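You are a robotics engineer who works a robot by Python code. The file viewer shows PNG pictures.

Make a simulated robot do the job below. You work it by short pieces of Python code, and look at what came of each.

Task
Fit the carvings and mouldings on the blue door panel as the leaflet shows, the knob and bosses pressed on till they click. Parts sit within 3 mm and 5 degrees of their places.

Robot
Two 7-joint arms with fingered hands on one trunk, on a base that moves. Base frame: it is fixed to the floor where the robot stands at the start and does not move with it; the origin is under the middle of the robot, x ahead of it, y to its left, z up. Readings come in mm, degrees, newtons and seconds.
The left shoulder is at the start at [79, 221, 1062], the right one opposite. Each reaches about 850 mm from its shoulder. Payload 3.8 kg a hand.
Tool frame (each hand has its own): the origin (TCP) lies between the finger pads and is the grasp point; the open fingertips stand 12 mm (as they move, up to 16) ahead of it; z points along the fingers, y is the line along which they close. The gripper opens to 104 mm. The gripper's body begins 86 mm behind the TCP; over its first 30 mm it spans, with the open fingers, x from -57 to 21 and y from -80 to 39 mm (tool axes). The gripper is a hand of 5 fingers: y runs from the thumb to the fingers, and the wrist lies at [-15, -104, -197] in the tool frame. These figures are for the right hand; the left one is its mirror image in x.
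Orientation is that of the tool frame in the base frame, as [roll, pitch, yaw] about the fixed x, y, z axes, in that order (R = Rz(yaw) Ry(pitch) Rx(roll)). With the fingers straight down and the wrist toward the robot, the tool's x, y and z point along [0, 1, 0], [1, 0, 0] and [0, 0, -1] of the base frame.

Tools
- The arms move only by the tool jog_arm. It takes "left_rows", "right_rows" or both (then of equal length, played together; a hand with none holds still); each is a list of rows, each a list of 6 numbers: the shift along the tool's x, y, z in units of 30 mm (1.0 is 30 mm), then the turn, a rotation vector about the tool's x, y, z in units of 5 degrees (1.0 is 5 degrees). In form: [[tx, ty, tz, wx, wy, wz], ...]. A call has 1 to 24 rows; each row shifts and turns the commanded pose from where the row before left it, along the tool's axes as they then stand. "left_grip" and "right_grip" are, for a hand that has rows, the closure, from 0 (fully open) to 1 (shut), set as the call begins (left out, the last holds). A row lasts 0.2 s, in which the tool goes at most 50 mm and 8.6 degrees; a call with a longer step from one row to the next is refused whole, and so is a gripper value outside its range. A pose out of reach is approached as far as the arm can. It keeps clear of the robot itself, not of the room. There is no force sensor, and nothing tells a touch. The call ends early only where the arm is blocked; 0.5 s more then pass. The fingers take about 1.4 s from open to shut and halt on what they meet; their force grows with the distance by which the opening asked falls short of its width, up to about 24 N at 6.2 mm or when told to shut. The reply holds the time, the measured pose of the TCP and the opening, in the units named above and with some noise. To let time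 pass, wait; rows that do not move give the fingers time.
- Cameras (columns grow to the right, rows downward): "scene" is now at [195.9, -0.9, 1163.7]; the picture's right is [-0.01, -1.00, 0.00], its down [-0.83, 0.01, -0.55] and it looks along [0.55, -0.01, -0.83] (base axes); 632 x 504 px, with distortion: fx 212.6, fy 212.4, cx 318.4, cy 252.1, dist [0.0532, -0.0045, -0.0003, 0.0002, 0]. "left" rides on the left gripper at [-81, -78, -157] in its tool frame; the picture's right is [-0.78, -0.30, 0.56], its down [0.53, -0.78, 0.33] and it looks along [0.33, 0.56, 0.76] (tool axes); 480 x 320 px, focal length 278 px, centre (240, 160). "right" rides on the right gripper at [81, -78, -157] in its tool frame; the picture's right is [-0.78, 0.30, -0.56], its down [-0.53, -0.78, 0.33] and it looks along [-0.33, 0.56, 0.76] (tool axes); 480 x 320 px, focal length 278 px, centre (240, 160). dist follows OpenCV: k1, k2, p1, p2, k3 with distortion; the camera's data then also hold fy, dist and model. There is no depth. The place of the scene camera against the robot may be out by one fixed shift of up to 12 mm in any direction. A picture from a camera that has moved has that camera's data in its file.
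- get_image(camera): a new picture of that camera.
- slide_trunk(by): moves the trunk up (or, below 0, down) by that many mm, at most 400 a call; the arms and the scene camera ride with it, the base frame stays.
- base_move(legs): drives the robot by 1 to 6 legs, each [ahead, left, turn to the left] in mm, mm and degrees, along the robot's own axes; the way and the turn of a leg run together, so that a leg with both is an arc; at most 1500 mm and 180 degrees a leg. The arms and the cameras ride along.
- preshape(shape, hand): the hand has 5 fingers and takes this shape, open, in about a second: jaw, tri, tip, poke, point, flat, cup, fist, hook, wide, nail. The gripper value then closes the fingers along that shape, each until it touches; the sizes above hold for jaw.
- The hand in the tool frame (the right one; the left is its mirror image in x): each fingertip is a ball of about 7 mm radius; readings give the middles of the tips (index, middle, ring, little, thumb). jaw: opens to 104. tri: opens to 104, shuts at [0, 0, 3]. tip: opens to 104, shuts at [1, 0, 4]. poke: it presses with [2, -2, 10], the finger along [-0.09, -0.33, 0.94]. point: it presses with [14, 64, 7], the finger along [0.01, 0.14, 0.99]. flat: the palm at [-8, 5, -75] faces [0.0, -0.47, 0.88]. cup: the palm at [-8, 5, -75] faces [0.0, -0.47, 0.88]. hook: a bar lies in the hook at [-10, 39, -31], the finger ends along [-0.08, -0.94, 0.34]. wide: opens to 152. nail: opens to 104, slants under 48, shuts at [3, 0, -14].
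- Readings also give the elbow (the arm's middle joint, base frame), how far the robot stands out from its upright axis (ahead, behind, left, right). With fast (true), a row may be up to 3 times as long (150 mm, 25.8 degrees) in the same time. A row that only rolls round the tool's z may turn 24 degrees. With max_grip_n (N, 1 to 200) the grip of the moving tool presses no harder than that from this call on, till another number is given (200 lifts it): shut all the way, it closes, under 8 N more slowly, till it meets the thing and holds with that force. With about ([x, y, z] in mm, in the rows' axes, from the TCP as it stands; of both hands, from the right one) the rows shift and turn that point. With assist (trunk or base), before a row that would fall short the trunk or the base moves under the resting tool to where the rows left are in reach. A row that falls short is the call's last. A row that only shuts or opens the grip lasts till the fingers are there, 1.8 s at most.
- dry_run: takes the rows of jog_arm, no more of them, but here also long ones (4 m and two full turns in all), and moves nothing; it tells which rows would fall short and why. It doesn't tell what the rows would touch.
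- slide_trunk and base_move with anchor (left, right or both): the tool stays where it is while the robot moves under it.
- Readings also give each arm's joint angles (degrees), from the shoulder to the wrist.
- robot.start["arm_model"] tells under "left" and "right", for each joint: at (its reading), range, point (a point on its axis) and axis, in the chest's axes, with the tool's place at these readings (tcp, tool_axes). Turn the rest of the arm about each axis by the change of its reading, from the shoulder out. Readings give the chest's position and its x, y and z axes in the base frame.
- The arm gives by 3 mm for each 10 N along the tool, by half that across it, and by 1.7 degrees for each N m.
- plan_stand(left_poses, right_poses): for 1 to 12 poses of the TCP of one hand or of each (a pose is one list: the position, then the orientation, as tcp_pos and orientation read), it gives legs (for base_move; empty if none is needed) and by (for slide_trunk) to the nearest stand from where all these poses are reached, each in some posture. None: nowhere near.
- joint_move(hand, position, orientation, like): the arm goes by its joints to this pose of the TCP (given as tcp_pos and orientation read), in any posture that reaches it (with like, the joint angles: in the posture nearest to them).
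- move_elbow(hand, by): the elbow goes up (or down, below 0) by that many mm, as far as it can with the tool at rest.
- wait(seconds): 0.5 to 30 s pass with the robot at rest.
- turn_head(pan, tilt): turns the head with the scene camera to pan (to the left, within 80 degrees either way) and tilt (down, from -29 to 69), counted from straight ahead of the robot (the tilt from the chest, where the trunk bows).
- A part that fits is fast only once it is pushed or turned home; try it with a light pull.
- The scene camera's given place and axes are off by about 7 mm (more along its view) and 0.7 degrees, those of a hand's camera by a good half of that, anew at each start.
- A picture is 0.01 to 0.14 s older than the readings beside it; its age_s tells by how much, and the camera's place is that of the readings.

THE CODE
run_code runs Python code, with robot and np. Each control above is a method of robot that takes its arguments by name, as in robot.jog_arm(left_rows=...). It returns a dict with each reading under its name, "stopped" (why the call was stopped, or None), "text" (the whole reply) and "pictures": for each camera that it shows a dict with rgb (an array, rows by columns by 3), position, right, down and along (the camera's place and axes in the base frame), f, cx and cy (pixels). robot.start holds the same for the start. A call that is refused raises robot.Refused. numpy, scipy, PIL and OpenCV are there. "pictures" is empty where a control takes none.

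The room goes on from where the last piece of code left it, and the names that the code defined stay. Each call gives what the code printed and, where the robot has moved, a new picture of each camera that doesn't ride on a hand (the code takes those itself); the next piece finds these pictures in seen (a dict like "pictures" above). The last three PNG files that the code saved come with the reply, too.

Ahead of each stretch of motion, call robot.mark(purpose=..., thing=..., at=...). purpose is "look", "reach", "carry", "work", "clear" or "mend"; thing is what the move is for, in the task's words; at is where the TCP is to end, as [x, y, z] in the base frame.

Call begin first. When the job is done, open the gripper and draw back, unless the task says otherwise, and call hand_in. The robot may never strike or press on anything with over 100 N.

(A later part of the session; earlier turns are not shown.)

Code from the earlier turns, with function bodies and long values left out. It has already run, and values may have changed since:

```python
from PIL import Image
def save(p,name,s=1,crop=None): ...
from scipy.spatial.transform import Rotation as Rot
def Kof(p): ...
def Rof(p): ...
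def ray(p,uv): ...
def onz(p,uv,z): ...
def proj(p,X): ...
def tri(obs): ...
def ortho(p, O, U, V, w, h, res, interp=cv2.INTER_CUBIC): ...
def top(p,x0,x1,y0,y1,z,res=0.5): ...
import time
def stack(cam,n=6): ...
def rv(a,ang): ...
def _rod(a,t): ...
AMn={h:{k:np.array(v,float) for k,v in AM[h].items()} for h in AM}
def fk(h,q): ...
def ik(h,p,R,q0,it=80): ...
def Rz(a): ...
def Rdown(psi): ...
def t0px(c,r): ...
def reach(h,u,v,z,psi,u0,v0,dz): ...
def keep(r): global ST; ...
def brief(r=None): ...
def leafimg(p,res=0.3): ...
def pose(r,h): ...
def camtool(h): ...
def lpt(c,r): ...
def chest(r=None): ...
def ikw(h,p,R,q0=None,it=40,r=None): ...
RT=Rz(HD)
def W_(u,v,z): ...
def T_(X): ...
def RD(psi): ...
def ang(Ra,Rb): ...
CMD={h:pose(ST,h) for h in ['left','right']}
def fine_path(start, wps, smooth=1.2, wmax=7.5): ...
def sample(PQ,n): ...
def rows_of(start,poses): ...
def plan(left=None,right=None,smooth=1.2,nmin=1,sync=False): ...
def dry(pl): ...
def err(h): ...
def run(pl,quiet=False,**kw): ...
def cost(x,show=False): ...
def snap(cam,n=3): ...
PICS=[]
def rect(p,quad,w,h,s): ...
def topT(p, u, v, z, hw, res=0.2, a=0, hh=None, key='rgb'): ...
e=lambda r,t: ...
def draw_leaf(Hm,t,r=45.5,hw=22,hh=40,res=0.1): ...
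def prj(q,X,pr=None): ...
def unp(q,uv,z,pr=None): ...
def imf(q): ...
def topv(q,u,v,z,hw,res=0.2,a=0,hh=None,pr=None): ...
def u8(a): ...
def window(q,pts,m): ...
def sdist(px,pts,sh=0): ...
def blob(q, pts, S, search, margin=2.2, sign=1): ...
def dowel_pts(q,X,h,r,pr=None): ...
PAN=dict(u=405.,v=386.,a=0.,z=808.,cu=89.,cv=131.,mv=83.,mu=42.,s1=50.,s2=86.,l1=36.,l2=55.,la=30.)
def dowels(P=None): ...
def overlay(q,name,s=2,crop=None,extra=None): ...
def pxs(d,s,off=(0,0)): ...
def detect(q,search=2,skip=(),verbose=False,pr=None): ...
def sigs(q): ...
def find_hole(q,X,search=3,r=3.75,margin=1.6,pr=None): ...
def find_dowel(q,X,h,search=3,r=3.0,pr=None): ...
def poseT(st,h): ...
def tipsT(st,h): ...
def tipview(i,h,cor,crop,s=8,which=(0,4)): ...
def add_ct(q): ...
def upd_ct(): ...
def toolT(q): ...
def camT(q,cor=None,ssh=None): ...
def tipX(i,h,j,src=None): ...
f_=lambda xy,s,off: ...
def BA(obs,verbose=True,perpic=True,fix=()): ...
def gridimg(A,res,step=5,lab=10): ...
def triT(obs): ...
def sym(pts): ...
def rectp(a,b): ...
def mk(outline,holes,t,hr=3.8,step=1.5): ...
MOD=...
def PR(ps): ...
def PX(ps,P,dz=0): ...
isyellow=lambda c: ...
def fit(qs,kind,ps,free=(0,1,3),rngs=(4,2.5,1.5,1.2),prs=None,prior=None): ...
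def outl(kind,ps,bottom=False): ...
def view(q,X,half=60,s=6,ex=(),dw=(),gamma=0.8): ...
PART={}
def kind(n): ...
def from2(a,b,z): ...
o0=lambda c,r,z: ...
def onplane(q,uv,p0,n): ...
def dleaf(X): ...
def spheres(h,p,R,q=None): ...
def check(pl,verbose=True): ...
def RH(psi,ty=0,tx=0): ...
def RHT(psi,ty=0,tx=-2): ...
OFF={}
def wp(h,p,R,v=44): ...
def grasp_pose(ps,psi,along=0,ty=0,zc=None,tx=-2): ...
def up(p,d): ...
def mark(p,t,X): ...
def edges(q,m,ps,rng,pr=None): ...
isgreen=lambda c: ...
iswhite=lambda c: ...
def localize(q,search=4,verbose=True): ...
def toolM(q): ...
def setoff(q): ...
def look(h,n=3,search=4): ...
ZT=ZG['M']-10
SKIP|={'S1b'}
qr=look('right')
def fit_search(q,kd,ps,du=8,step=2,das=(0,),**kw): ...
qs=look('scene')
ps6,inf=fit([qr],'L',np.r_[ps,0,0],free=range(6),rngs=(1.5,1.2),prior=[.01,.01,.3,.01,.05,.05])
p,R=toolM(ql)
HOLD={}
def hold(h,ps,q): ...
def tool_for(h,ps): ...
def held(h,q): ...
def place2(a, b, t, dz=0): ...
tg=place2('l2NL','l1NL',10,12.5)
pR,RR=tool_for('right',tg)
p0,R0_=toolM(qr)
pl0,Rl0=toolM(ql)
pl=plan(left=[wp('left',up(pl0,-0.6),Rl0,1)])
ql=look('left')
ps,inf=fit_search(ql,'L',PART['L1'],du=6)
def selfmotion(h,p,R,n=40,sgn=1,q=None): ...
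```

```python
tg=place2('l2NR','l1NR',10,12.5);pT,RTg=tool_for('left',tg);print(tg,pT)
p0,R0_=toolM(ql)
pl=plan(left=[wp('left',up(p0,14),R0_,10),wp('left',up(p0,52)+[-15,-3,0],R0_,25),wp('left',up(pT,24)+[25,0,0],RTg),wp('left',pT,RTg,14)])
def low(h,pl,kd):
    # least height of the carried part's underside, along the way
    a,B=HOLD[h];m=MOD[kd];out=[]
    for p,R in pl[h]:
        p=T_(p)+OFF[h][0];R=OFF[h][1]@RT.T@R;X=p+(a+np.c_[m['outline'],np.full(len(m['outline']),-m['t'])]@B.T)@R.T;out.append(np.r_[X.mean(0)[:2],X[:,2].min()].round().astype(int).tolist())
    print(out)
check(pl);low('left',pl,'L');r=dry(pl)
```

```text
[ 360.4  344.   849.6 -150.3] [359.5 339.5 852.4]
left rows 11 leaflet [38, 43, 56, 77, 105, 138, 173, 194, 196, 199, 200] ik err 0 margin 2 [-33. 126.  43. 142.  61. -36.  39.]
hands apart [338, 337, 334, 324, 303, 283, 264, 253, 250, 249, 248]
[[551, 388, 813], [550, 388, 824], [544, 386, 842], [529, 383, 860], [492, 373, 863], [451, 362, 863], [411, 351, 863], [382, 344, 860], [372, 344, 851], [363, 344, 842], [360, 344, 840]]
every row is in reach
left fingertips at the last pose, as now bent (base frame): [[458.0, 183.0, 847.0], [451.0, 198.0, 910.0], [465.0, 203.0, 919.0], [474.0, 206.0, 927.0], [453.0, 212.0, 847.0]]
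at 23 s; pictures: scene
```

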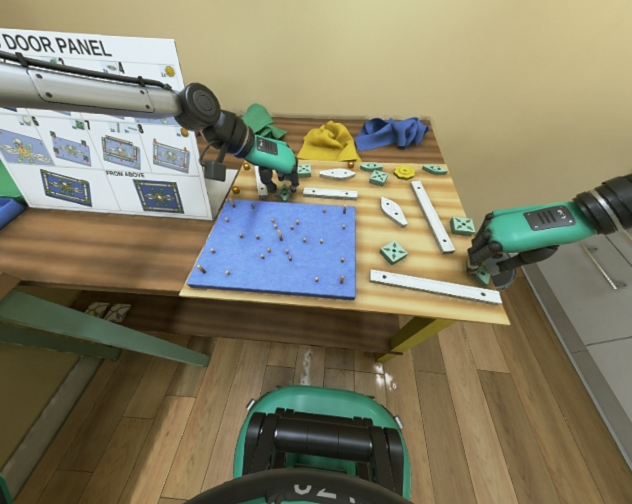

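```python
ROUND={'K':np.array([600.,392.,ZT+26,14])}
for n,(c,r) in dict(B1=(251,404),B2=(306,252),B3=(459,243),B4=(777,378)).items(): ROUND[n]=np.r_[o0(c,r,ZT+9)[:2],ZT+16,9]
ROUND['K'][:2]=o0(451,332,ZT+26)[:2]
def polyd(P,poly):
    a=poly;b=np.roll(poly,-1,0);d=b-a;L=(d*d).sum(1)+1e-9;t=np.clip(((P[:,None]-a)*d).sum(2)/L,0,1)
    D=np.linalg.norm(P[:,None]-a-t[...,None]*d,axis=2).min(1)
    cr=((a[:,1]>P[:,1:2])!=(b[:,1]>P[:,1:2]))&(P[:,0:1]<d[:,0]*(P[:,1:2]-a[:,1])/(d[:,1]+1e-12)+a[:,0])
    return np.where(cr.sum(1)%2==1,-D,D)
def obst(X,rad,skip=()):
    best=(1e9,'')
    def up_(dh,top,n):
        nonlocal best
        dz=X[:,2]-top;d=(np.where((dh<0)&(dz<0),np.maximum(dh,dz),np.hypot(np.maximum(dh,0),np.maximum(dz,0)))-rad).min()
        if d<best[0]: best=(d,n)
    for k,(P,h) in dowels().items():
        if k not in skip: up_(np.linalg.norm(X[:,:2]-P[:2],axis=1)-3,P[2]+h,k)
    for k,ps in PART.items():
        if k not in skip and np.linalg.norm(X[:,:2]-ps[:2],axis=1).min()<170: up_(polyd(X[:,:2],PX(ps,MOD[kind(k)]['outline'])[:,:2]),ps[2]+(4 if k=='R' else 0),k)
    for k,c in ROUND.items():
        if k not in skip: up_(np.linalg.norm(X[:,:2]-c[:2],axis=1)-c[3],c[2],k)
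    if 'panel' not in skip: up_(polyd(X[:,:2],PX([PAN['u'],PAN['v'],0,PAN['a']],rectp(108,148))[:,:2]),PAN['z'],'panel')
    return best
def fingers(h,op,sh=0):
    y=op/2+7;S=np.array([(0,y+sh,4.3,7),(0,y+sh+5,-5,7.5),(0,y+9+sh*.8,-14,8.5),(0,y+11,-37,10),(0,-y+sh,3,7.5),(0,-y+sh-4,-6,8),(0,-y-7+sh*.8,-14,9),(0,-y-13,-38,11),(-9,-4,-47,8),(-25,-7,-55,8),(-25,20,-45,10),(-9,20,-38,10),(-37,-8,-62,8)],float)
    if h=='left': S[:,0]*=-1
    return S
def clear(h,pl,name=None,op=25,sh=0,skip=()):
    out=[];seq=[CMD[h]]+pl[h];skip=tuple(skip)+((name,) if name else ())
    for (pa,Ra),(pb,Rb) in zip(seq[:-1],seq[1:]):
        b=(1e9,'')
        for s in (.25,.5,.75,1):
            p=T_(pa+(pb-pa)*s)+OFF[h][0];R=OFF[h][1]@RT.T@Ra@Rot.from_rotvec(s*Rot.from_matrix(Ra.T@Rb).as_rotvec()).as_matrix()
            S=fingers(h,op,sh);X=p+S[:,:3]@R.T;rad=S[:,3]
            if name and name in PART:
                a,B=HOLD[h];m=MOD[kind(name)];P=m['P'][m['kind']==0];P=np.r_[P,P*[1,.5],P*[1,0]]
                Y=p+(a+np.c_[P,np.full(len(P),-m['t'])]@B.T)@R.T;X=np.r_[X,Y];rad=np.r_[rad,np.zeros(len(Y))]
            b=min(b,obst(X,rad,skip))
        out.append('%s:%.0f'%(b[1],b[0]))
    print(h,'clear',' '.join(out))
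print({k:v.round(1).tolist() for k,v in ROUND.items()})
pl=plan(left=[wp('left',up(p0,14),R0_,10),wp('left',up(p0,52)+[-15,-3,0],R0_,25),wp('left',up(pT,24)+[0,-4,0],RTg),wp('left',pT,RTg,14)])
clear('left',pl,'L1',sh=-5)
mark('carry','green leaf',pT)
run(pl)
SKIP|={'l1NR','l2NR'}
ql=look('left');qs=look('scene');print(ST['left_fingertips'])
pr=held('left',ql);print('pred',pr.round(2).tolist())
ps,inf=fit_search(ql,'L',pr,du=6);print(ps.round(2).tolist(),inf)
ps6,inf=fit([ql,qs],'L',ps,free=range(6),rngs=(2,1.5,1.2),prior=[.01,.01,.3,.01,.05,.05]);print(ps6.round(2).tolist(),inf)
Image.fromarray(np.hstack([view(ql,ps[:3],70,5,outl('L',ps,True),'all',gamma=.6),view(qs,ps[:3],25,14,outl('L',ps,True),'all')])).save('a.png')
save(ql,'l.png',2)
```

```text
{'K': [610.9, 395.7, 836.1, 14.0], 'B1': [552.0, 507.4, 826.1, 9.0], 'B2': [646.5, 508.1, 826.1, 9.0], 'B3': [683.0, 426.3, 826.1, 9.0], 'B4': [674.5, 224.8, 826.1, 9.0]}
left clear MS1:10 MS1:12 panel:12 panel:19 panel:33 l1FR:27 ctr:9 ctr:8 ctr:7 l1NR:8 l1NR:4
left rows 11 t 26.4 at [358.6 341.2 850.9] err [-1.49, 2.2, 0.45] [-0.17, 0.07, -0.14] open 12.8 q [-23 134  33 142  58 -28  48] elb [ 171.  680. 1218.]
loc 16 left 13 rms 0.18 [-0.48, -0.22, 1.83, 0.07, 0.01, -0.12] []
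  tcp [360.14, 340.4, 850.16] off [0.05, 1.4, -0.29] [-0.16, 0.06, -0.23]
loc 17 scene 20 rms 0.10 [0.23, -0.78, 0.65, 0.04, 0.01, -0.03] []
[[-0.5, 10.4, 3.2], [8.6, -2.4, -55.4], [24.8, -5.3, -62.9], [36.7, -6.0, -67.7], [0.2, -18.8, 3.5]]
pred [361.04, 344.88, 847.32, -150.86, 0.18, -0.06]
[360.12, 344.26, 847.32, -149.58, 0.18, -0.06] {'n': 31, 'of': 110, 'rms': 0.21, 'sd': [0.12, 0.14, 0.46], 'grow': [-0.04, -0.02]}
[360.56, 344.39, 847.0, -148.47, 0.99, 1.33] {'n': 53, 'of': 220, 'rms': 0.21, 'sd': [0.55, 0.18, 0.56, 0.7, 1.84, 0.73], 'grow': [-0.09, 0.02, 0.07, 0.06]}
at 26 s; pictures: scene, a.png, l.png
```

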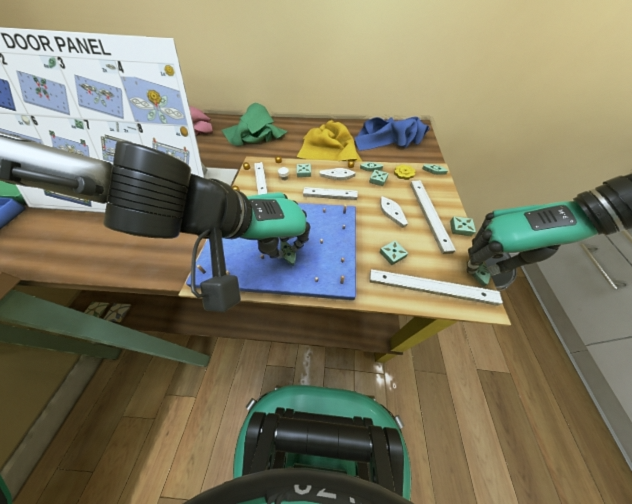

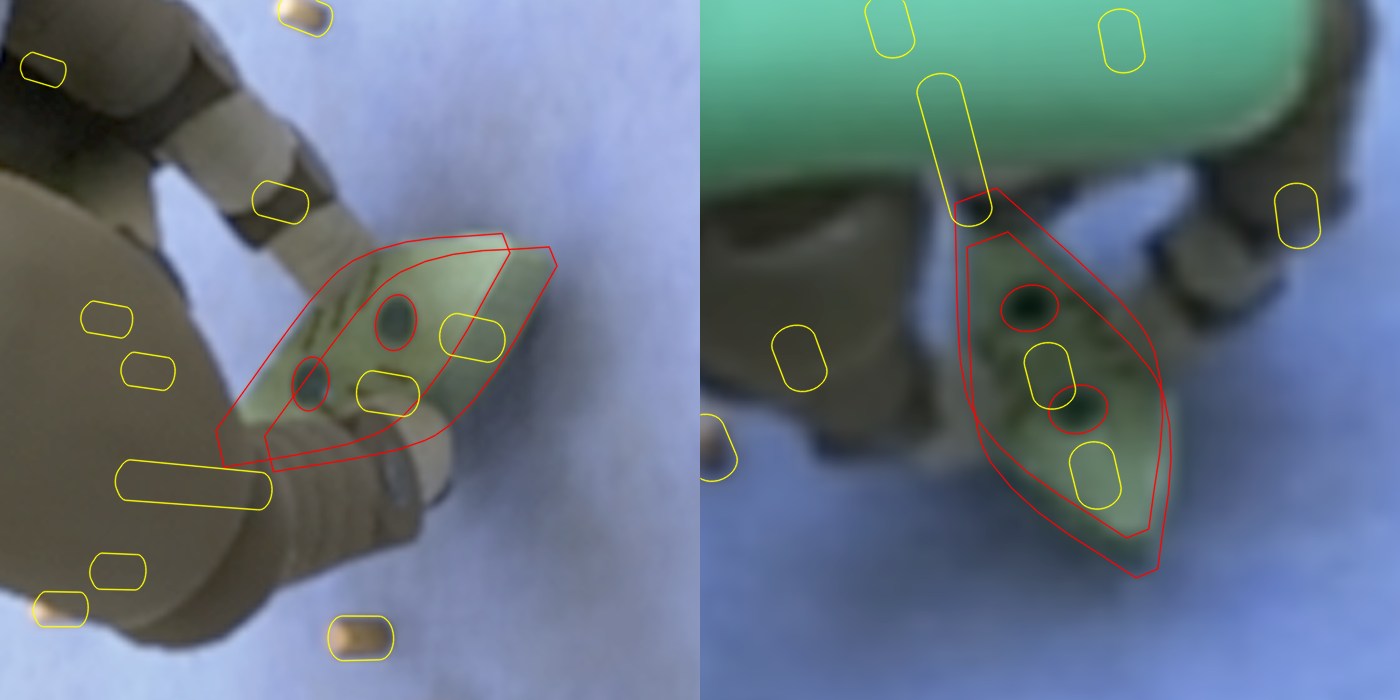

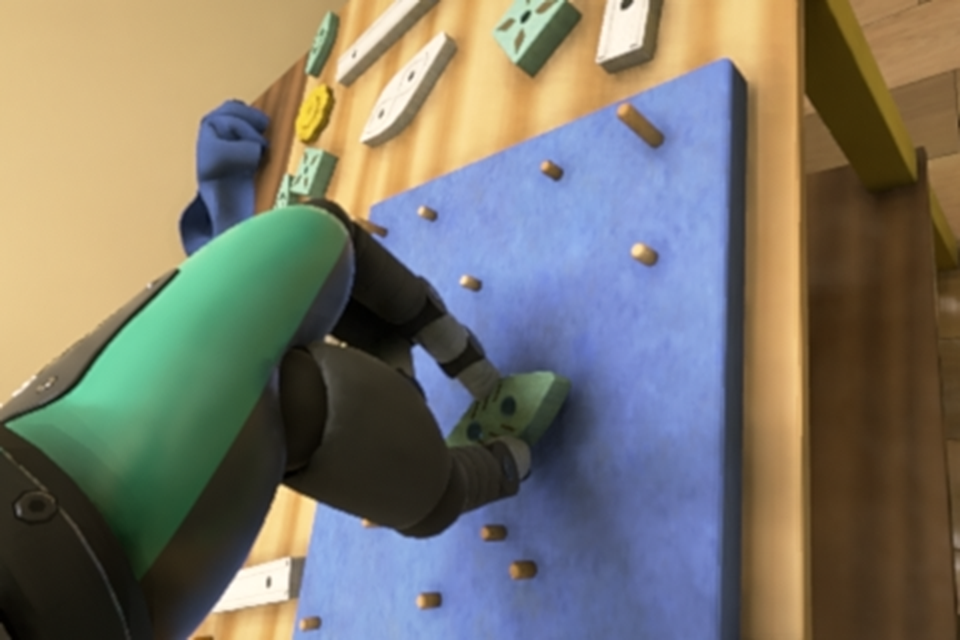

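```python
ql=look('left',8);qr=look('right',4);print(ST['right_fingertips'],ST['right_opening'])
Image.fromarray(np.hstack([view(ql,ps[:3],45,8,gamma=.55),view(qs,ps[:3],24,15,gamma=.55)])).save('a.png')
save(qr,'r.png',2)
res_=[]
for rx in (-40,-25,-10,10,25,40):
    p_,inf=fit([ql,qs],'L',np.r_[ps[:4],rx,0],free=range(6),rngs=(3,2,1.5,1.2),prior=[.01,.01,.05,.01,.01,.01]);print(rx,p_.round(1).tolist(),inf['n'],inf['rms'],inf['sd']);res_.append((inf['n'],p_))
p_=max(res_,key=lambda a:a[0])[1]
Image.fromarray(np.hstack([view(ql,ps[:3],45,8,outl('L',p_,True),gamma=.55),view(qs,ps[:3],24,15,outl('L',p_,True),gamma=.55)])).save('b.png')
```

```text
loc 18 left 12 rms 0.16 [-0.48, -0.18, 1.81, 0.08, 0.01, -0.12] []
  tcp [360.13, 340.41, 850.17] off [0.04, 1.41, -0.28] [-0.16, 0.06, -0.24]
loc 19 right 13 rms 0.13 [1.79, -0.3, 1.33, -0.1, -0.07, -0.01] []
  tcp [362.71, -3.61, 821.82] off [0.2, 0.57, 1.76] [-0.12, -0.13, 0.07]
[[1.6, 11.0, 3.9], [-8.6, -3.2, -57.8], [-24.7, -4.1, -64.9], [-36.7, -4.6, -71.7], [0.9, -19.1, 2.3]] 15.7
-40 [361.1, 344.3, 846.5, -148.4, 2.1, 1.6] 53 0.23 [0.59, 0.19, 0.61, 0.71, 1.9, 0.72]
-25 [361.0, 344.3, 846.6, -148.6, 1.6, 1.6] 55 0.23 [0.64, 0.18, 0.66, 0.69, 2.07, 0.78]
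-10 [361.8, 344.1, 845.8, -148.9, 2.2, 1.4] 50 0.22 [0.55, 0.18, 0.56, 0.68, 2.38, 0.73]
10 [361.6, 344.2, 845.9, -148.7, 2.3, 1.3] 55 0.24 [0.65, 0.16, 0.66, 0.64, 2.09, 0.81]
25 [361.2, 344.2, 846.4, -148.6, 1.8, 1.6] 53 0.23 [0.59, 0.18, 0.6, 0.74, 2.09, 0.74]
40 [361.3, 344.2, 846.4, -148.7, 2.5, 1.6] 50 0.24 [0.63, 0.19, 0.64, 0.77, 2.4, 0.79]
at 26 s; pictures: a.png, r.png, b.png
```

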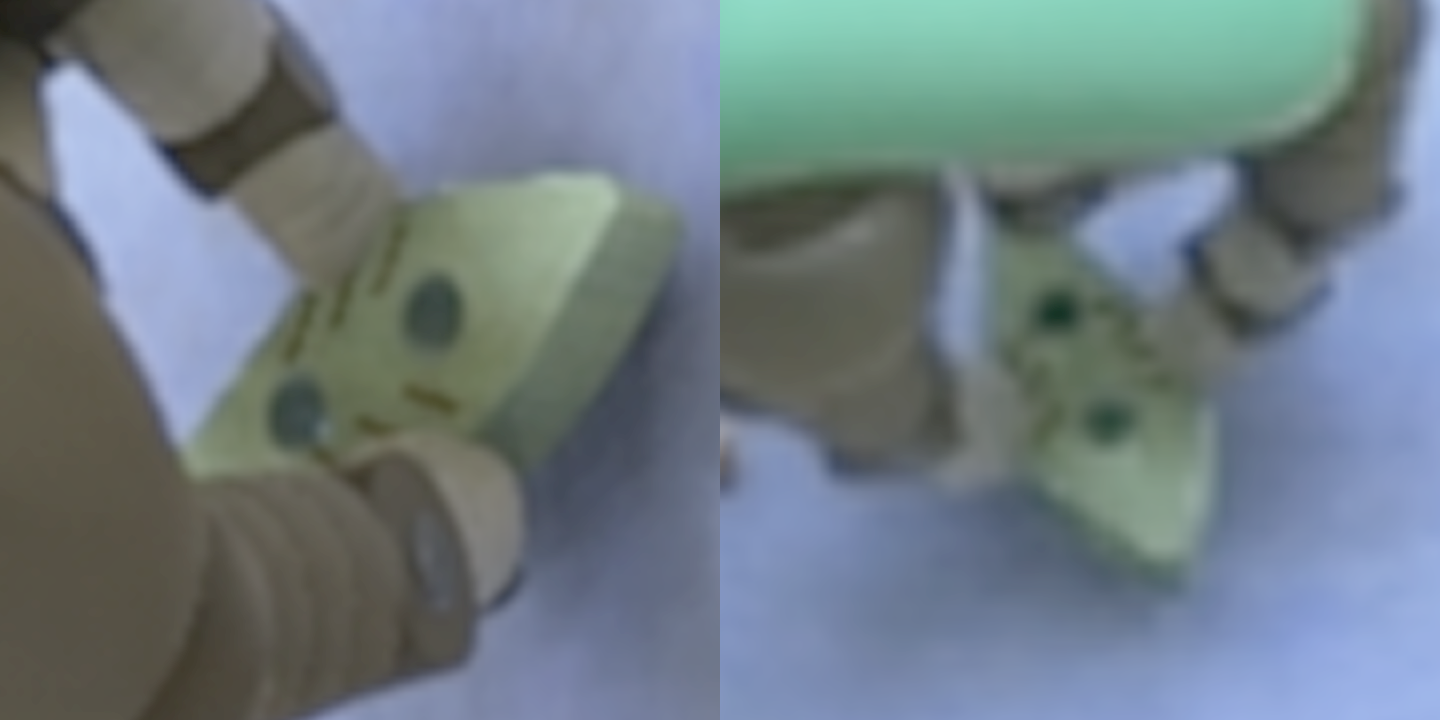

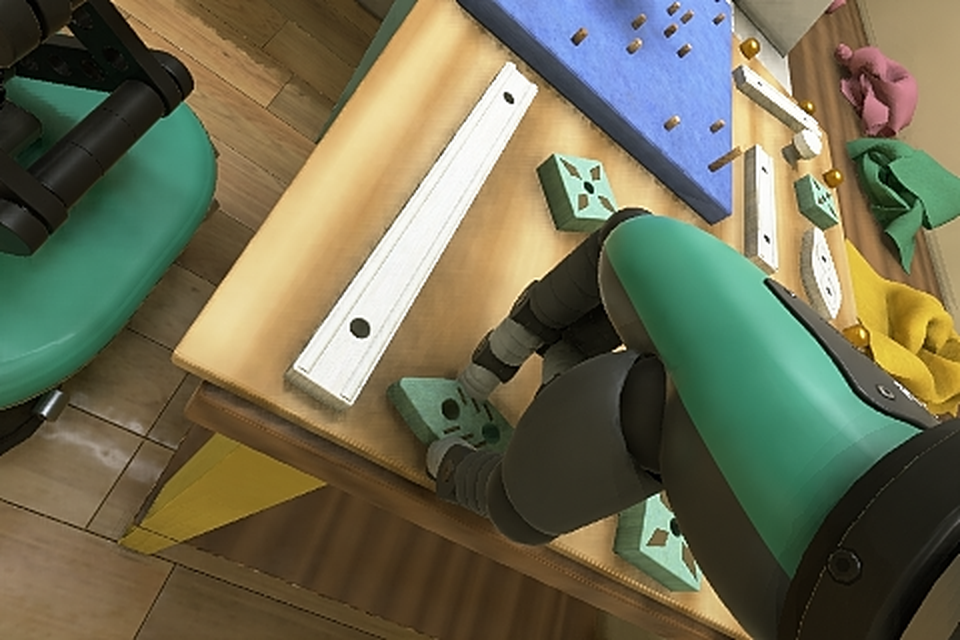

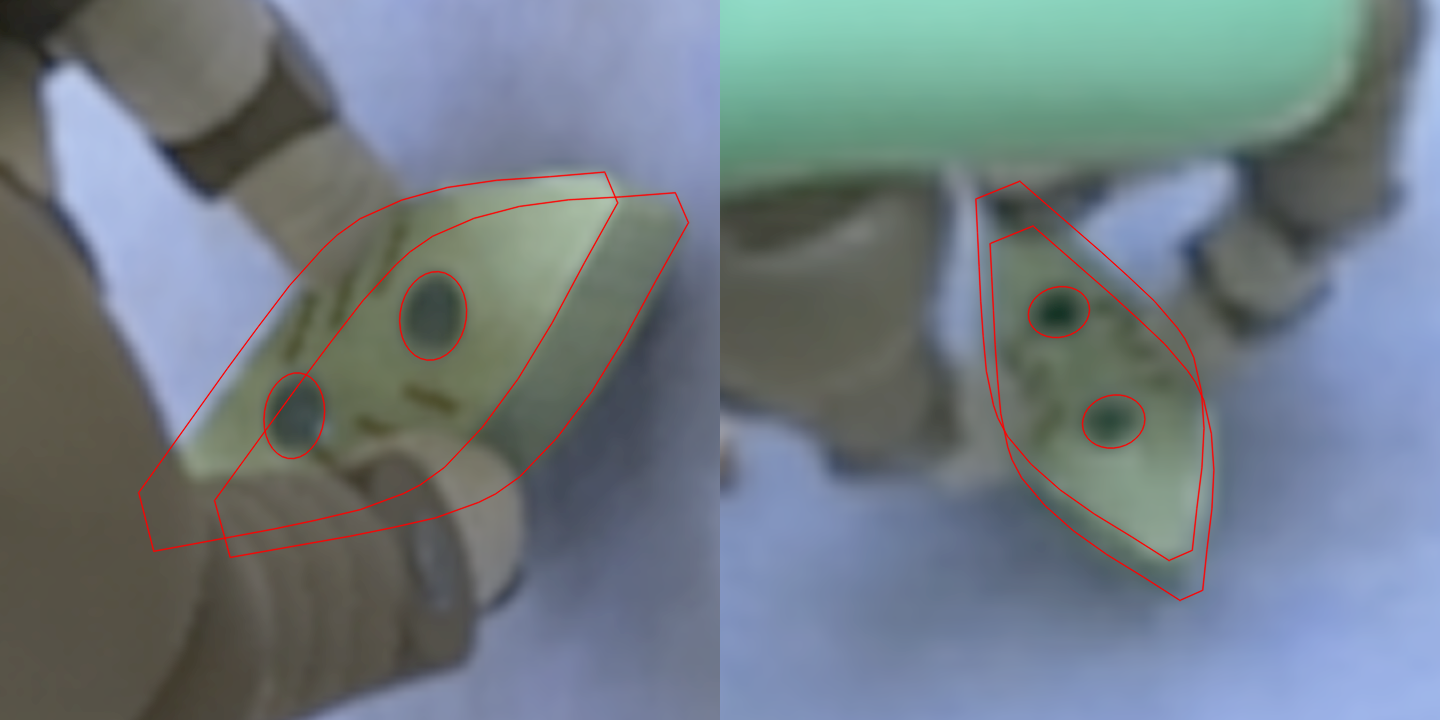

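```python
PSIG=np.array([1.,1.,1.,.12,.12,.12])
localize(ql,2);localize(qs,2);setoff(ql)
ps6,inf=fit([ql,qs],'L',np.r_[held('left',ql)[:4],0,0]*0+np.r_[360.5,344.3,847,-149,0,0],free=range(6),rngs=(2,1.5,1.2),prior=[.01,.01,.4,.01,.2,.2]);print(ps6.round(2).tolist(),inf)
hold('left',np.r_[ps6[:4],0,0],ql)
t1=tool_for('left',place2('l2NR','l1NR',10,9.5));t2=tool_for('left',place2('l2NR','l1NR',10,1.0));print(toolM(ql)[0],t1[0],t2[0])
pl=plan(left=[wp('left',*t1,1.5),wp('left',*t2,4)],smooth=0.6)
mark('carry','green leaf',t2[0])
run(pl,max_grip_n=5)
ql=look('left');qs=look('scene');print(ST['left_fingertips'])
pr=held('left',ql);print('pred',pr.round(2).tolist())
ps6,inf=fit([ql,qs],'L',pr,free=range(6),rngs=(3,2,1.5,1.2),prior=[.01,.01,.1,.01,.05,.05]);print(ps6.round(2).tolist(),inf)
Image.fromarray(np.hstack([view(ql,ps6[:3],45,8,outl('L',ps6,True),('l1NR','l2NR'),gamma=.55),view(qs,ps6[:3],24,15,outl('L',ps6,True),gamma=.55)])).save('b.png')
```

```text
loc 18 left 12 rms 0.16 [-0.55, -0.15, 1.82, 0.09, 0.03, -0.13] []
loc 17 scene 20 rms 0.09 [0.3, -0.98, 0.73, 0.01, 0.01, -0.03] []
[361.89, 344.12, 845.72, -148.64, 0.82, 1.64] {'n': 52, 'of': 220, 'rms': 0.22, 'sd': [0.51, 0.18, 0.52, 0.69, 1.6, 0.69], 'grow': [0.03, 0.02, 0.35, -0.12]}
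[360.2 340.4 850.2] [358.5 340.4 851. ] [358.5 340.4 842.5]
left rows 4 t 27.5 at [358.8 340.2 843.3] err [0.3, 1.22, 0.51] [-0.04, 0.03, 0.39] open 11.3 q [-24 133  33 142  56 -27  47] elb [ 174.  682. 1212.]
loc 20 left 10 rms 0.17 [-0.85, -0.22, 0.77, 0.18, 0.05, -0.13] ['C2a']
  tcp [358.94, 339.97, 842.67] off [0.48, 1.0, -0.12] [-0.17, 0.08, 0.29]
loc 21 scene 20 rms 0.09 [0.27, -0.98, 0.61, 0.02, 0.01, -0.02] []
[[-1.2, 11.4, 4.8], [8.9, -2.8, -53.6], [24.3, -5.9, -60.9], [37.5, -7.9, -66.8], [1.1, -19.1, 3.1]]
pred [360.74, 343.64, 838.23, -149.81, -0.0, -0.01]
[360.68, 343.92, 838.55, -149.87, 1.67, 1.05] {'n': 49, 'of': 220, 'rms': 0.21, 'sd': [0.5, 0.2, 0.52, 0.74, 2.24, 0.78], 'grow': [-0.05, -0.04, 0.17, 0.05]}
at 28 s; pictures: scene, b.png
```

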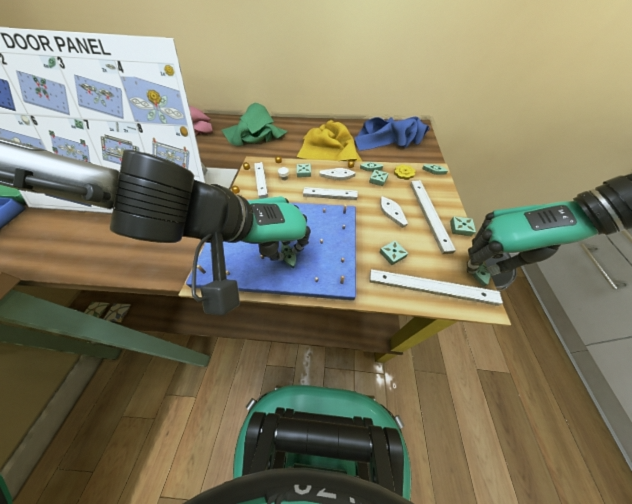

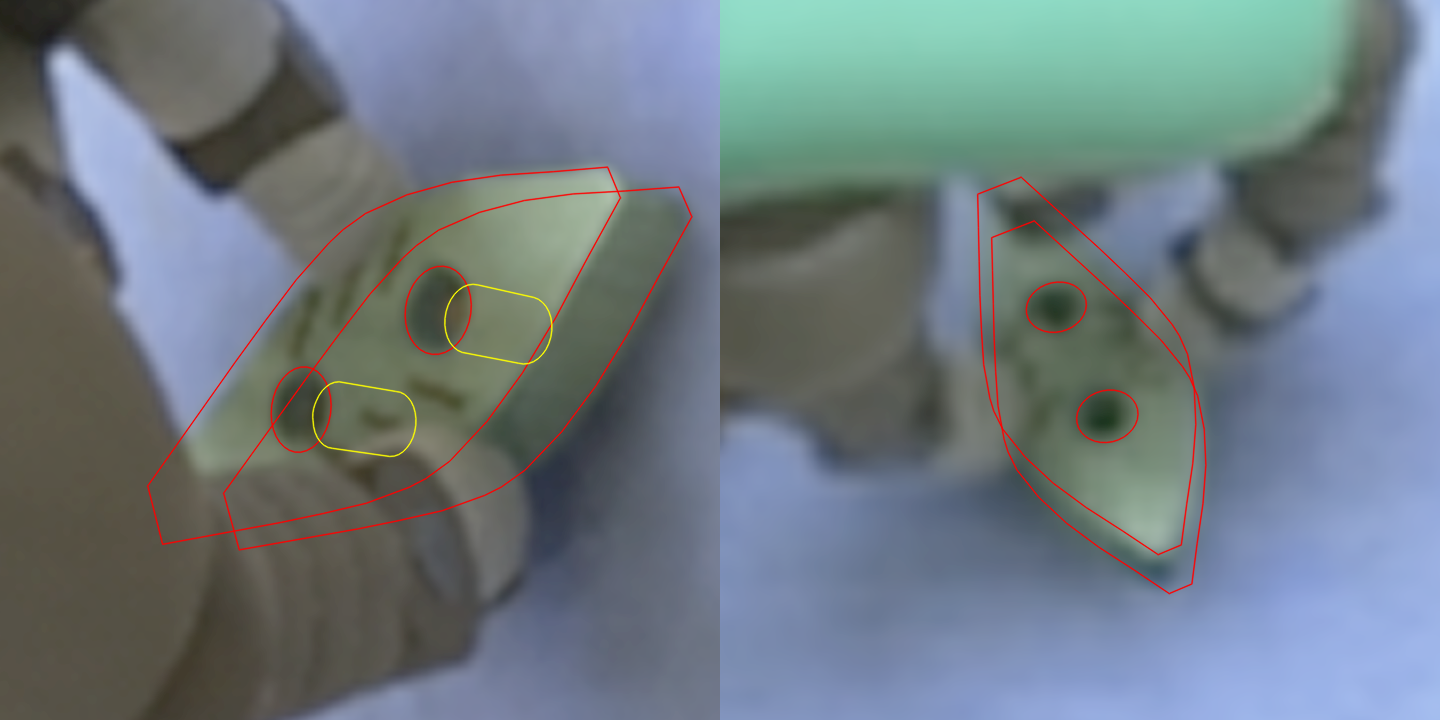

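```python
cT0=T_(chest()[0]);RcT=RT.T@chest()[1];baseT=T_(np.r_[ST['robot x, y, heading'][:2],0]);print(cT0,baseT)
lo_,hi_=AMn['right']['range'].T
def bestik(h,pT,RTt,dbase=(0,0,0)):
    pc=(np.array(pT)-cT0-dbase)@RcT;Rr=RcT.T@RTt;best=(-99,None,None)
    for s in ([50,30,-45,95,40,-75,20],[70,15,-70,100,20,-85,80],[50,40,-45,90,90,-80,-70]):
        q,e,mg=ik(h,pc,Rr,s,24)
        if e<1: break
    if e>1: return -e,q,None
    for sg in (1,-1):
        qq=q.copy();prev=None
        for k in range(14):
            for it in range(3):
                pp,RR,pts,axs=fk(h,qq);e=np.r_[pc-pp,200*Rot.from_matrix(Rr@RR.T).as_rotvec()];J=np.r_[np.cross(axs,pp-pts).T,200*axs.T];qq=qq+np.degrees(np.linalg.pinv(J)@e)
            m=np.minimum(qq-lo_,hi_-qq);m=min(m.min(),60)-0.0005*np.abs(qq[1]-35)**2
            if m>best[0]+0.2 and qq[1]<88: best=(m,qq.copy(),cT0+dbase+RcT@pts[3])
            nv=np.linalg.svd(J)[2][-1];nv*=sg*np.sign(nv[2]) if prev is None else np.sign(nv@prev);prev=nv;qq=qq+nv*10
    return best
TS=[('L4p',361,393,842,60,0),('L3',666,7,823,-22,0),('L3p',437,344,842,60,0),('L2',671,174,823,0,0),('L2p',437,388,842,-60,0),('S1',634,256,823,2,0),('S1p',398,300,842,0,0),('S2',510,133,823,-62,0),('S2p',398,432,842,0,0),
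('R',654,87,823,9,0),('Rp',398,366,870,45,0),('K',611,396,840,45,0),('C1',641,352,825,8,0),('C2',622,156,825,69,0),('C3',391,141,825,36,0),('C4',469,-6,825,-6,0),('FL',484,490,860,0,0),('FR',483,240,860,90,0),('NL',314,491,860,90,0),('NR',313,241,860,90,0),
('ML1',506,51,823,99,0),('ML2',324,84,823,-7,0),('MLf',483,365,850,0,0),('MLn',313,366,850,0,0),('MS1',598,459,823,109,-15),('MS1p',399,491,850,90,-15),('MS2',557,276,823,-2,0),('MS2p',398,241,850,90,0),('B1',552,507,825,45,0),('B2',646,508,825,30,0),('B3',683,426,825,20,0),('B4',674,225,825,20,0)]
t0=time.time()
cands=[(0,0,0),(0,140,0),(0,190,0),(20,190,50)]
for n,u,v,z,psi,ty in TS:
    s=''
    for c in cands:
        m,q,el=bestik('right',(u,v,z),RHT(psi,ty,0),np.array(c));s+='%6.0f'%m
        if c==cands[2]: qq=(q,el)
    print('%5s'%n,s,qq[0].round() if qq[0] is not None else None,None if qq[1] is None else qq[1].round())
print(time.time()-t0)
```

```text
[ -13.5  257.8 1071. ] [-56.3 257.5   0. ]
  L4p     31    15    11     9 [ 55.  48. -44. 133.  65. -77.   7.] [180.  25. 915.]
   L3     49    56    55    60 [ 89.  49. -69.  57.  57. -60.  33.] [ 234.   26. 1015.]
  L3p     40    28    26    23 [ 57.  48. -40. 117.  73. -76.  -8.] [185.  22. 924.]
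   L2     45    57    59    60 [ 98.  43. -88.  68.  69. -54.  31.] [ 257.   48. 1040.]
  L2p      4    23    24    21 [ 132.   13. -121.  105.   90.  -91.  145.] [ 289.  188. 1185.]
   S1     38    54    57    57 [100.  43. -90.  82.  62. -58.  46.] [ 260.   51. 1043.]
  S1p     25     8     5     3 [  42.   44.  -32.  139.   31. -102.   53.] [152.  34. 880.]
   S2     23    25    26    28 [ 122.   55. -118.  105.   62.  -89.  115.] [ 212.    5. 1105.]
  S2p     18    24    17    15 [ 95.  34. -86. 127.  46. -94.  90.] [ 281.   88. 1024.]
    R     58    60    60    60 [ 92.  52. -76.  64.  79. -53.   4.] [ 226.   16. 1024.]
   Rp     31    16    13    10 [ 60.  49. -42. 131.  62. -80.  19.] [188.  18. 934.]
    K     20    46    53    56 [ 99.  30. -86.  75.  86. -53.  -1.] [ 291.  105. 1040.]
   C1     19    46    53    55 [ 98.  30. -87.  76.  59. -60.  45.] [ 292.  106. 1033.]
   C2     51    45    40    45 [ 99.  39. -86.  42. 122. -74. -72.] [ 270.   66. 1040.]
   C3      9   -99   -99   -99 None None
   C4     20    30    36   -99 [ 14.  57.  16. 108.  53. -76.  12.] [ 54. -23. 910.]
   FL      3    33    40    37 [ 119.   18. -105.  103.   63.  -74.   91.] [ 304.  162. 1127.]
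   FR     52    44    41    46 [103.  59. -89.  90. 122. -72. -65.] [ 202.   -8. 1059.]
   NL     24    25    20    17 [ 68.  31. -57. 124.  77. -80.  -9.] [249.  97. 922.]
   NR     14    11    14   -99 [  23.   49.    4.  130.   95. -100.  -44.] [ 84.   4. 880.]
  ML1     38    30    25    29 [ 110.   55. -111.   52.  139.  -90. -107.] [ 216.    4. 1072.]
  ML2    -76   -63   -10   -13 [ 49. 124. -56. 144.  55. -34.  64.] None
  MLf     30    31    27    24 [ 120.   42. -109.  117.   59.  -70.   84.] [ 255.   52. 1115.]
  MLn     24     1   -40   -52 [  77.   48.  -71.  144.   41. -106.   87.] None
  MS1    -26    29    38    41 [ 97.  15. -85.  50. 117. -67. -86.] [ 314.  182. 1030.]
 MS1p     24    32    26    24 [ 68.  30. -56. 118.  65. -75. -22.] [250. 104. 917.]
  MS2     42    42    40    37 [ 84.  49. -72. 104.  47. -74.  57.] [228.  25. 996.]
 MS2p     33    30    32    29 [ 59.  66. -40. 112. 106. -80. -53.] [138. -32. 982.]
   B1      3    35    44    46 [ 95.  21. -84.  83.  70. -56.  20.] [ 305.  149. 1020.]
   B2   -191    18    29    32 [ 99.   7. -88.  53.  72. -53.  21.] [ 318.  223. 1036.]
   B3   -101    25    35    38 [ 97.  12. -83.  51.  68. -55.  23.] [ 315.  195. 1029.]
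   B4     39    57    60    60 [ 95.  39. -81.  63.  79. -53.   5.] [ 270.   68. 1028.]
11.841711521148682
at 28 s; pictures: none, as the robot has not moved
```

```python
q=PICS[3];print('rod foot',unp(q,(104,281),830),'blue',unp(q,(168,243),810),unp(q,(85,258),810),'box',unp(q,(150,262),810),'corner',unp(q,(267,246),810))
qr=look('right');ps,inf=fit_search(qr,'L',held('right',qr),du=4,free=(0,1,3));print(ps.round(2).tolist(),inf);hold('right',np.r_[ps[:2],ZT+10,ps[3]],qr)
def G(op): return float(np.clip(1-op/103.6,0,1))
p0,R0_=toolM(ql)
mark('clear','green leaf',(330,630,930))
run(plan(left=[wp('left',up(p0,0.3),R0_,1)]),left_grip=G(42))
pr0,Rr0=toolM(qr)
pl=plan(left=[wp('left',up(p0,18),R0_,14),wp('left',up(p0,60)+[-3,15,0],R0_,35),wp('left',(330,630,930),R0_)],right=[wp('right',up(pr0,14),Rr0,9),wp('right',up(pr0,75)+[0,20,0],Rr0,25)])
check(pl);print(ST['left_fingertips'])
run(pl,max_grip_n=5)
SKIP|={'l1NR','l2NR'}
qr=look('right');qs=look('scene');print(ST['right_fingertips'])
PART['L1'],inf=fit(qs,'L',place2('l2NR','l1NR',10));print(PART['L1'].round(2).tolist(),inf)
pr=held('right',qr);ps,inf=fit([qr,qs],'L',pr,free=range(6),prior=[.01,.01,.1,.01,.05,.05]);print(pr.round(2).tolist(),ps.round(2).tolist(),inf)
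Image.fromarray(np.hstack([view(qr,ps[:3],45,8,outl('L',ps,True),gamma=.55),view(qs,PART['L1'][:3],24,15,outl('L',PART['L1'],True),gamma=.7)])).save('b.png')
```

```text
rod foot [-229.2 1034.9  830. ] blue [ -53.5 1257.   810. ] [-377.8 1400.3  810. ] box [-113.  1111.8  810. ] corner [297.3 872.9 810. ]
loc 22 right 12 rms 0.11 [1.81, -0.36, 1.41, -0.09, -0.08, -0.02] []
  tcp [362.83, -3.61, 821.79] off [0.32, 0.58, 1.73] [-0.16, -0.1, 0.08]
[365.18, -6.23, 819.86, 178.35, 0.12, -0.07] {'n': 43, 'of': 110, 'rms': 0.18, 'sd': [0.09, 0.12, 0.44], 'grow': [-0.11, -0.06]}
left rows 2 t 29.1 at [358.6 340.3 843.4] err [0.17, 1.28, 0.31] [-0.04, 0.03, 0.39] open 42.7 q [-24 133  33 142  56 -27  47] elb [ 174.  682. 1212.]
left rows 11 leaflet [199, 202, 206, 194, 173, 160, 146, 140, 143, 148, 150] ik err 1 margin 0 [-21.  61.  61. 127. 103. -85. -45.]
right rows 11 leaflet [503, 504, 502, 498, 494, 493, 493, 493, 493, 493, 493] ik err 0 margin 27 [-26.  98.  42. 117. 130. -68. -62.]
hands apart [247, 249, 255, 275, 307, 346, 387, 427, 468, 506, 517]
[[-0.3, 28.3, 4.2], [7.5, -4.2, -46.9], [25.4, -7.4, -56.1], [37.5, -8.0, -62.3], [0.1, -30.2, 3.0]]
left rows 11 t 31.9 at [328.4 628.9 930.8] err [-1.11, -0.1, 0.68] [0.07, -0.14, 0.19] open 42.7 q [ 68 123 -54 127 137 -51 -66] elb [ -79.  733. 1159.]
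right rows 11 t 31.9 at [363.3  15.6 896.2] err [0.74, -0.22, 1.14] [0.02, -0.18, 0.07] open 14.3 q [-23  99  38 117 131 -67 -63] elb [  82. -247. 1099.]
loc 23 right 19 rms 0.07 [0.79, 0.62, 0.36, -0.09, -0.03, 0.16] []
  tcp [363.28, 15.91, 895.63] off [0.77, 0.1, 0.57] [-0.11, -0.04, 0.1]
loc 24 scene 31 rms 0.08 [0.13, -0.77, 0.83, 0.04, 0.01, -0.03] []
[[1.4, 10.0, 4.0], [-9.0, -2.4, -56.8], [-24.7, -4.1, -64.9], [-37.4, -4.7, -70.3], [0.3, -19.0, 3.7]]
[360.59, 344.54, 837.06, -149.99] {'n': 92, 'of': 110, 'rms': 0.16, 'sd': [0.15, 0.12, 0.39], 'grow': [0.02, 0.02]}
[365.62, 13.29, 893.94, 178.37, -0.05, -0.06] [365.28, 12.36, 894.61, 178.36, 0.31, -0.18] {'n': 70, 'of': 220, 'rms': 0.21, 'sd': [0.16, 0.13, 0.22, 0.43, 1.58, 0.66], 'grow': [0.18, -0.02, 0.06, 0.01]}
at 32 s; pictures: scene, b.png
```

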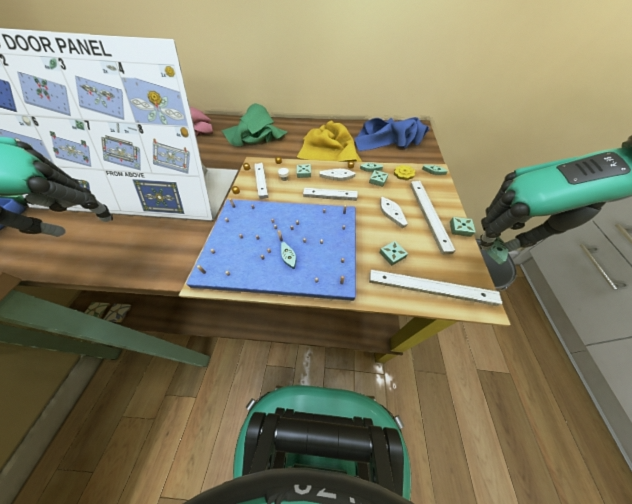

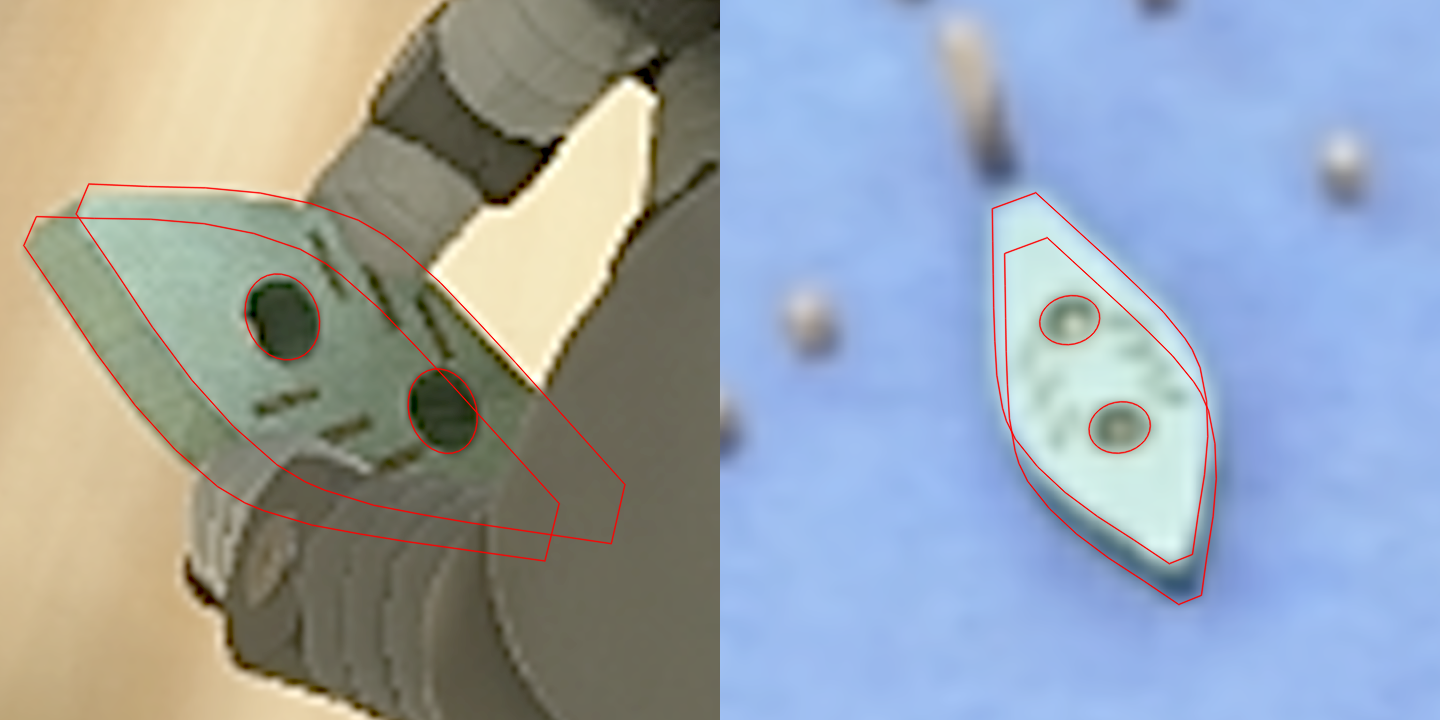

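```python
hold('right',ps,qr)
def after_base(r0,r1):
    # carry the commanded poses along with the base
    a=np.array(r0['robot x, y, heading']);b=np.array(r1['robot x, y, heading']);D=Rz(b[2]-a[2])
    for h in CMD: CMD[h]=(np.r_[b[:2],0]+D@(CMD[h][0]-np.r_[a[:2],0]),D@CMD[h][1])
mark('carry','green leaf',(363,146,896))
r0=ST;keep(robot.base_move(legs=[[0,130,0]]));after_base(r0,ST);brief();print(ST['robot x, y, heading'],err('right'),err('left'))
cT0=T_(chest()[0]);RcT=RT.T@chest()[1];baseT=T_(np.r_[ST['robot x, y, heading'][:2],0]);print(cT0,baseT)
qr=look('right')
tg=place2('l2NL','l1NL',10,12.5);pR,RR=tool_for('right',tg)
for goal,Rg in (((363,250,900),RHT(78)),(up(pR,45),RR)):
  for seed in ([30,70,-25,120,100,-75,-45],[55,55,-50,125,80,-75,-10]):
    qg,e,mg=ik('right',(np.array(goal)-cT0)@RcT,RcT.T@Rg,seed,10);q0=np.array(ST['right_joint angles']);print(qg,e)
    for s in np.linspace(0,1,7):
        p,R,pts,ax=fk('right',q0+(qg-q0)*s);print('   ',(cT0+RcT@p).round(),'tilt %.0f'%np.degrees(np.arccos(-(RcT@R)[2,2])),'elbow',(cT0+RcT@pts[3]).round())
```

```text
left [572.8, 600.6, 930.1] [177.8, -12.1, 11.0] open 42.7 tip q [67.6, 123.0, -53.6, 127.4, 136.7, -50.9, -66.0]
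right [391.4, 11.9, 895.8] [178.0, -0.1, 157.6] open 15.7 tip q [-23.0, 98.9, 38.4, 117.3, 131.0, -67.0, -63.0]
t 33.6 stopped None
[86.2, 381.6, -20.1] (array([-3.8,  2.3,  0.7]), array([-0.1, -0. ,  0.1])) (array([-4.2,  4.5, -0. ]), array([ 0. , -0.2,  0.2]))
[ -14.   390.2 1072.6] [-51.5 387.8   0. ]
loc 25 right 16 rms 0.10 [0.74, 0.45, -0.56, -0.11, -0.05, -0.01] []
  tcp [363.27, 147.22, 895.76] off [-4.05, 1.15, 0.7] [-0.13, -0.14, 0.12]
[ 53.6  60.5 -28.2 126.7  96.6 -79.4 -24.4] 1.8172111726731103e-05
    [363. 148. 897.] tilt 2 elbow [  82. -116. 1100.]
    [357. 128. 893.] tilt 2 elbow [  60. -122. 1077.]
    [353. 126. 887.] tilt 3 elbow [  51. -123. 1047.]
    [354. 140. 882.] tilt 4 elbow [  56. -119. 1015.]
    [357. 169. 882.] tilt 5 elbow [  75. -110.  987.]
    [361. 207. 888.] tilt 4 elbow [106. -96. 967.]
    [363. 250. 900.] tilt 2 elbow [145. -78. 960.]
[ 60.1  65.3 -36.3 126.7 100.  -74.4 -25.2] 2.4370334471361274e-05
    [363. 148. 897.] tilt 2 elbow [  82. -116. 1100.]
    [358. 130. 893.] tilt 2 elbow [  62. -122. 1081.]
    [356. 129. 889.] tilt 3 elbow [  53. -123. 1054.]
    [357. 145. 885.] tilt 4 elbow [  58. -120. 1027.]
    [360. 173. 886.] tilt 5 elbow [  76. -113. 1003.]
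    [363. 210. 891.] tilt 4 elbow [ 105. -103.  988.]
    [363. 250. 900.] tilt 2 elbow [141. -89. 985.]
[ 66.4  36.7 -48.5 130.4  63.3 -83.2  17.2] 0.000991394246849801
    [363. 148. 897.] tilt 2 elbow [  82. -116. 1100.]
    [353. 118. 874.] tilt 4 elbow [  52. -123. 1058.]
    [350. 128. 851.] tilt 8 elbow [  48. -118. 1005.]
    [356. 171. 838.] tilt 10 elbow [  70. -100.  956.]
    [367. 238. 843.] tilt 11 elbow [115. -72. 922.]
    [371. 316. 865.] tilt 7 elbow [173. -33. 911.]
    [361. 392. 896.] tilt 2 elbow [233.  13. 928.]
[ 71.7  40.1 -53.6 130.4  65.9 -78.8  19.3] 6.38019146712863e-05
    [363. 148. 897.] tilt 2 elbow [  82. -116. 1100.]
    [355. 120. 876.] tilt 4 elbow [  53. -123. 1060.]
    [353. 131. 855.] tilt 8 elbow [  50. -119. 1011.]
    [361. 176. 845.] tilt 10 elbow [  73. -103.  965.]
    [370. 244. 850.] tilt 11 elbow [119. -77. 934.]
    [372. 320. 871.] tilt 7 elbow [178. -42. 929.]
    [361. 392. 896.] tilt 2 elbow [237.  -0. 951.]
at 34 s; pictures: scene
```

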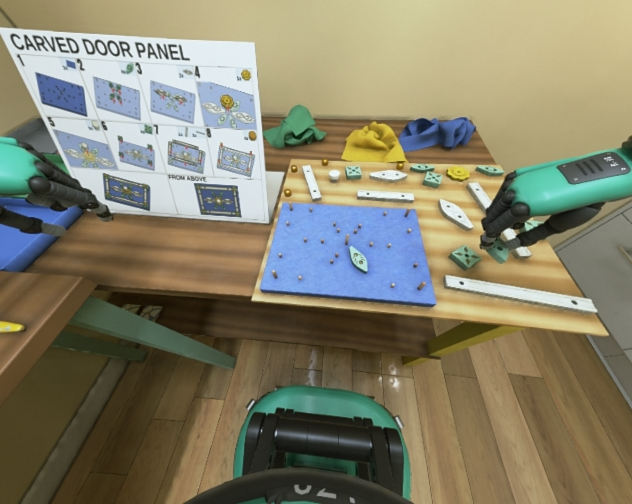

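```python
def jmove(h,pT,RTt,like):
    p=RT@np.array(pT,float);R=RT@RTt
    r=keep(robot.joint_move(hand=h,position=p.tolist(),orientation=Rot.from_matrix(R).as_euler('xyz',degrees=True).tolist(),like=list(map(float,like))))
    CMD[h]=(p,R);OFF[h]=(np.zeros(3),np.eye(3));print('jmove',r['stopped'],r['t'],T_(pose(r,h)[0]),r[h+'_joint angles'],T_(r[h+'_elbow']),r[h+'_opening']);return r
CMD['left']=pose(ST,'left')
mark('carry','green leaf',pR)
jmove('right',(363,240,900),RHT(78),[54,66,-30,125,101,-76,-28])
pl=plan(right=[wp('right',up(pR,26)+[0,-4,0],RR),wp('right',pR,RR,14)])
check(pl);clear('right',pl,'L4',sh=-4);r=dry(pl)
if 'every row is in reach' in r['text']:
    run(pl)
    SKIP|={'l1NL','l2NL'}
    qr=look('right');qs=look('scene');print(ST['right_fingertips'])
    pr=held('right',qr);print(pr.round(2).tolist())
    Image.fromarray(np.hstack([view(qr,pr[:3],45,8,outl('L',pr,True),gamma=.55),view(qs,pr[:3],24,15,outl('L',pr,True),gamma=.7)])).save('b.png');save(qr,'r.png',2)
```

```text
jmove None 36.6 [362.  239.5 899.4] [54.8, 63.5, -29.8, 126.4, 98.9, -77.8, -25.8] [137.7 -88.3 969.2] 15.4
right rows 7 leaflet [270, 234, 197, 164, 150, 144, 142] ik err 0 margin 13 [ 72.  44. -63. 130.  62. -70.  20.]
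hands apart [413, 375, 337, 301, 289, 290, 290]
right clear cNR:43 s2R:45 ctr:34 ctr:15 ctr:9 l1NL:8 l1NL:4
every row is in reach
right fingertips at the last pose, as now bent (base frame): [[482.0, 250.0, 847.0], [476.0, 232.0, 907.0], [485.0, 219.0, 914.0], [491.0, 208.0, 919.0], [459.0, 230.0, 847.0]]
right rows 7 t 38.3 at [359.5 391.4 850.1] err [-1.13, -0.72, -0.5] [-0.17, 0.27, 0.24] open 15.4 q [ 62  39 -52 130  58 -78  16] elb [217.   3. 914.]
loc 26 right 7 rms 0.07 [0.3, -0.38, 0.35, -0.03, -0.06, 0.01] []
  tcp [361.71, 391.6, 850.61] off [1.06, -0.56, 0.01] [-0.11, 0.29, 0.14]
loc 27 scene 14 rms 0.12 [0.64, -1.26, 0.32, 0.04, -0.03, -0.0] []
[[1.4, 10.0, 4.0], [-9.0, -2.4, -56.8], [-25.0, -4.0, -63.3], [-36.9, -6.2, -69.5], [0.4, -20.5, 3.4]]
[361.76, 387.53, 849.58, 149.62, 0.24, -0.19]
at 38 s; pictures: scene, b.png, r.png
```

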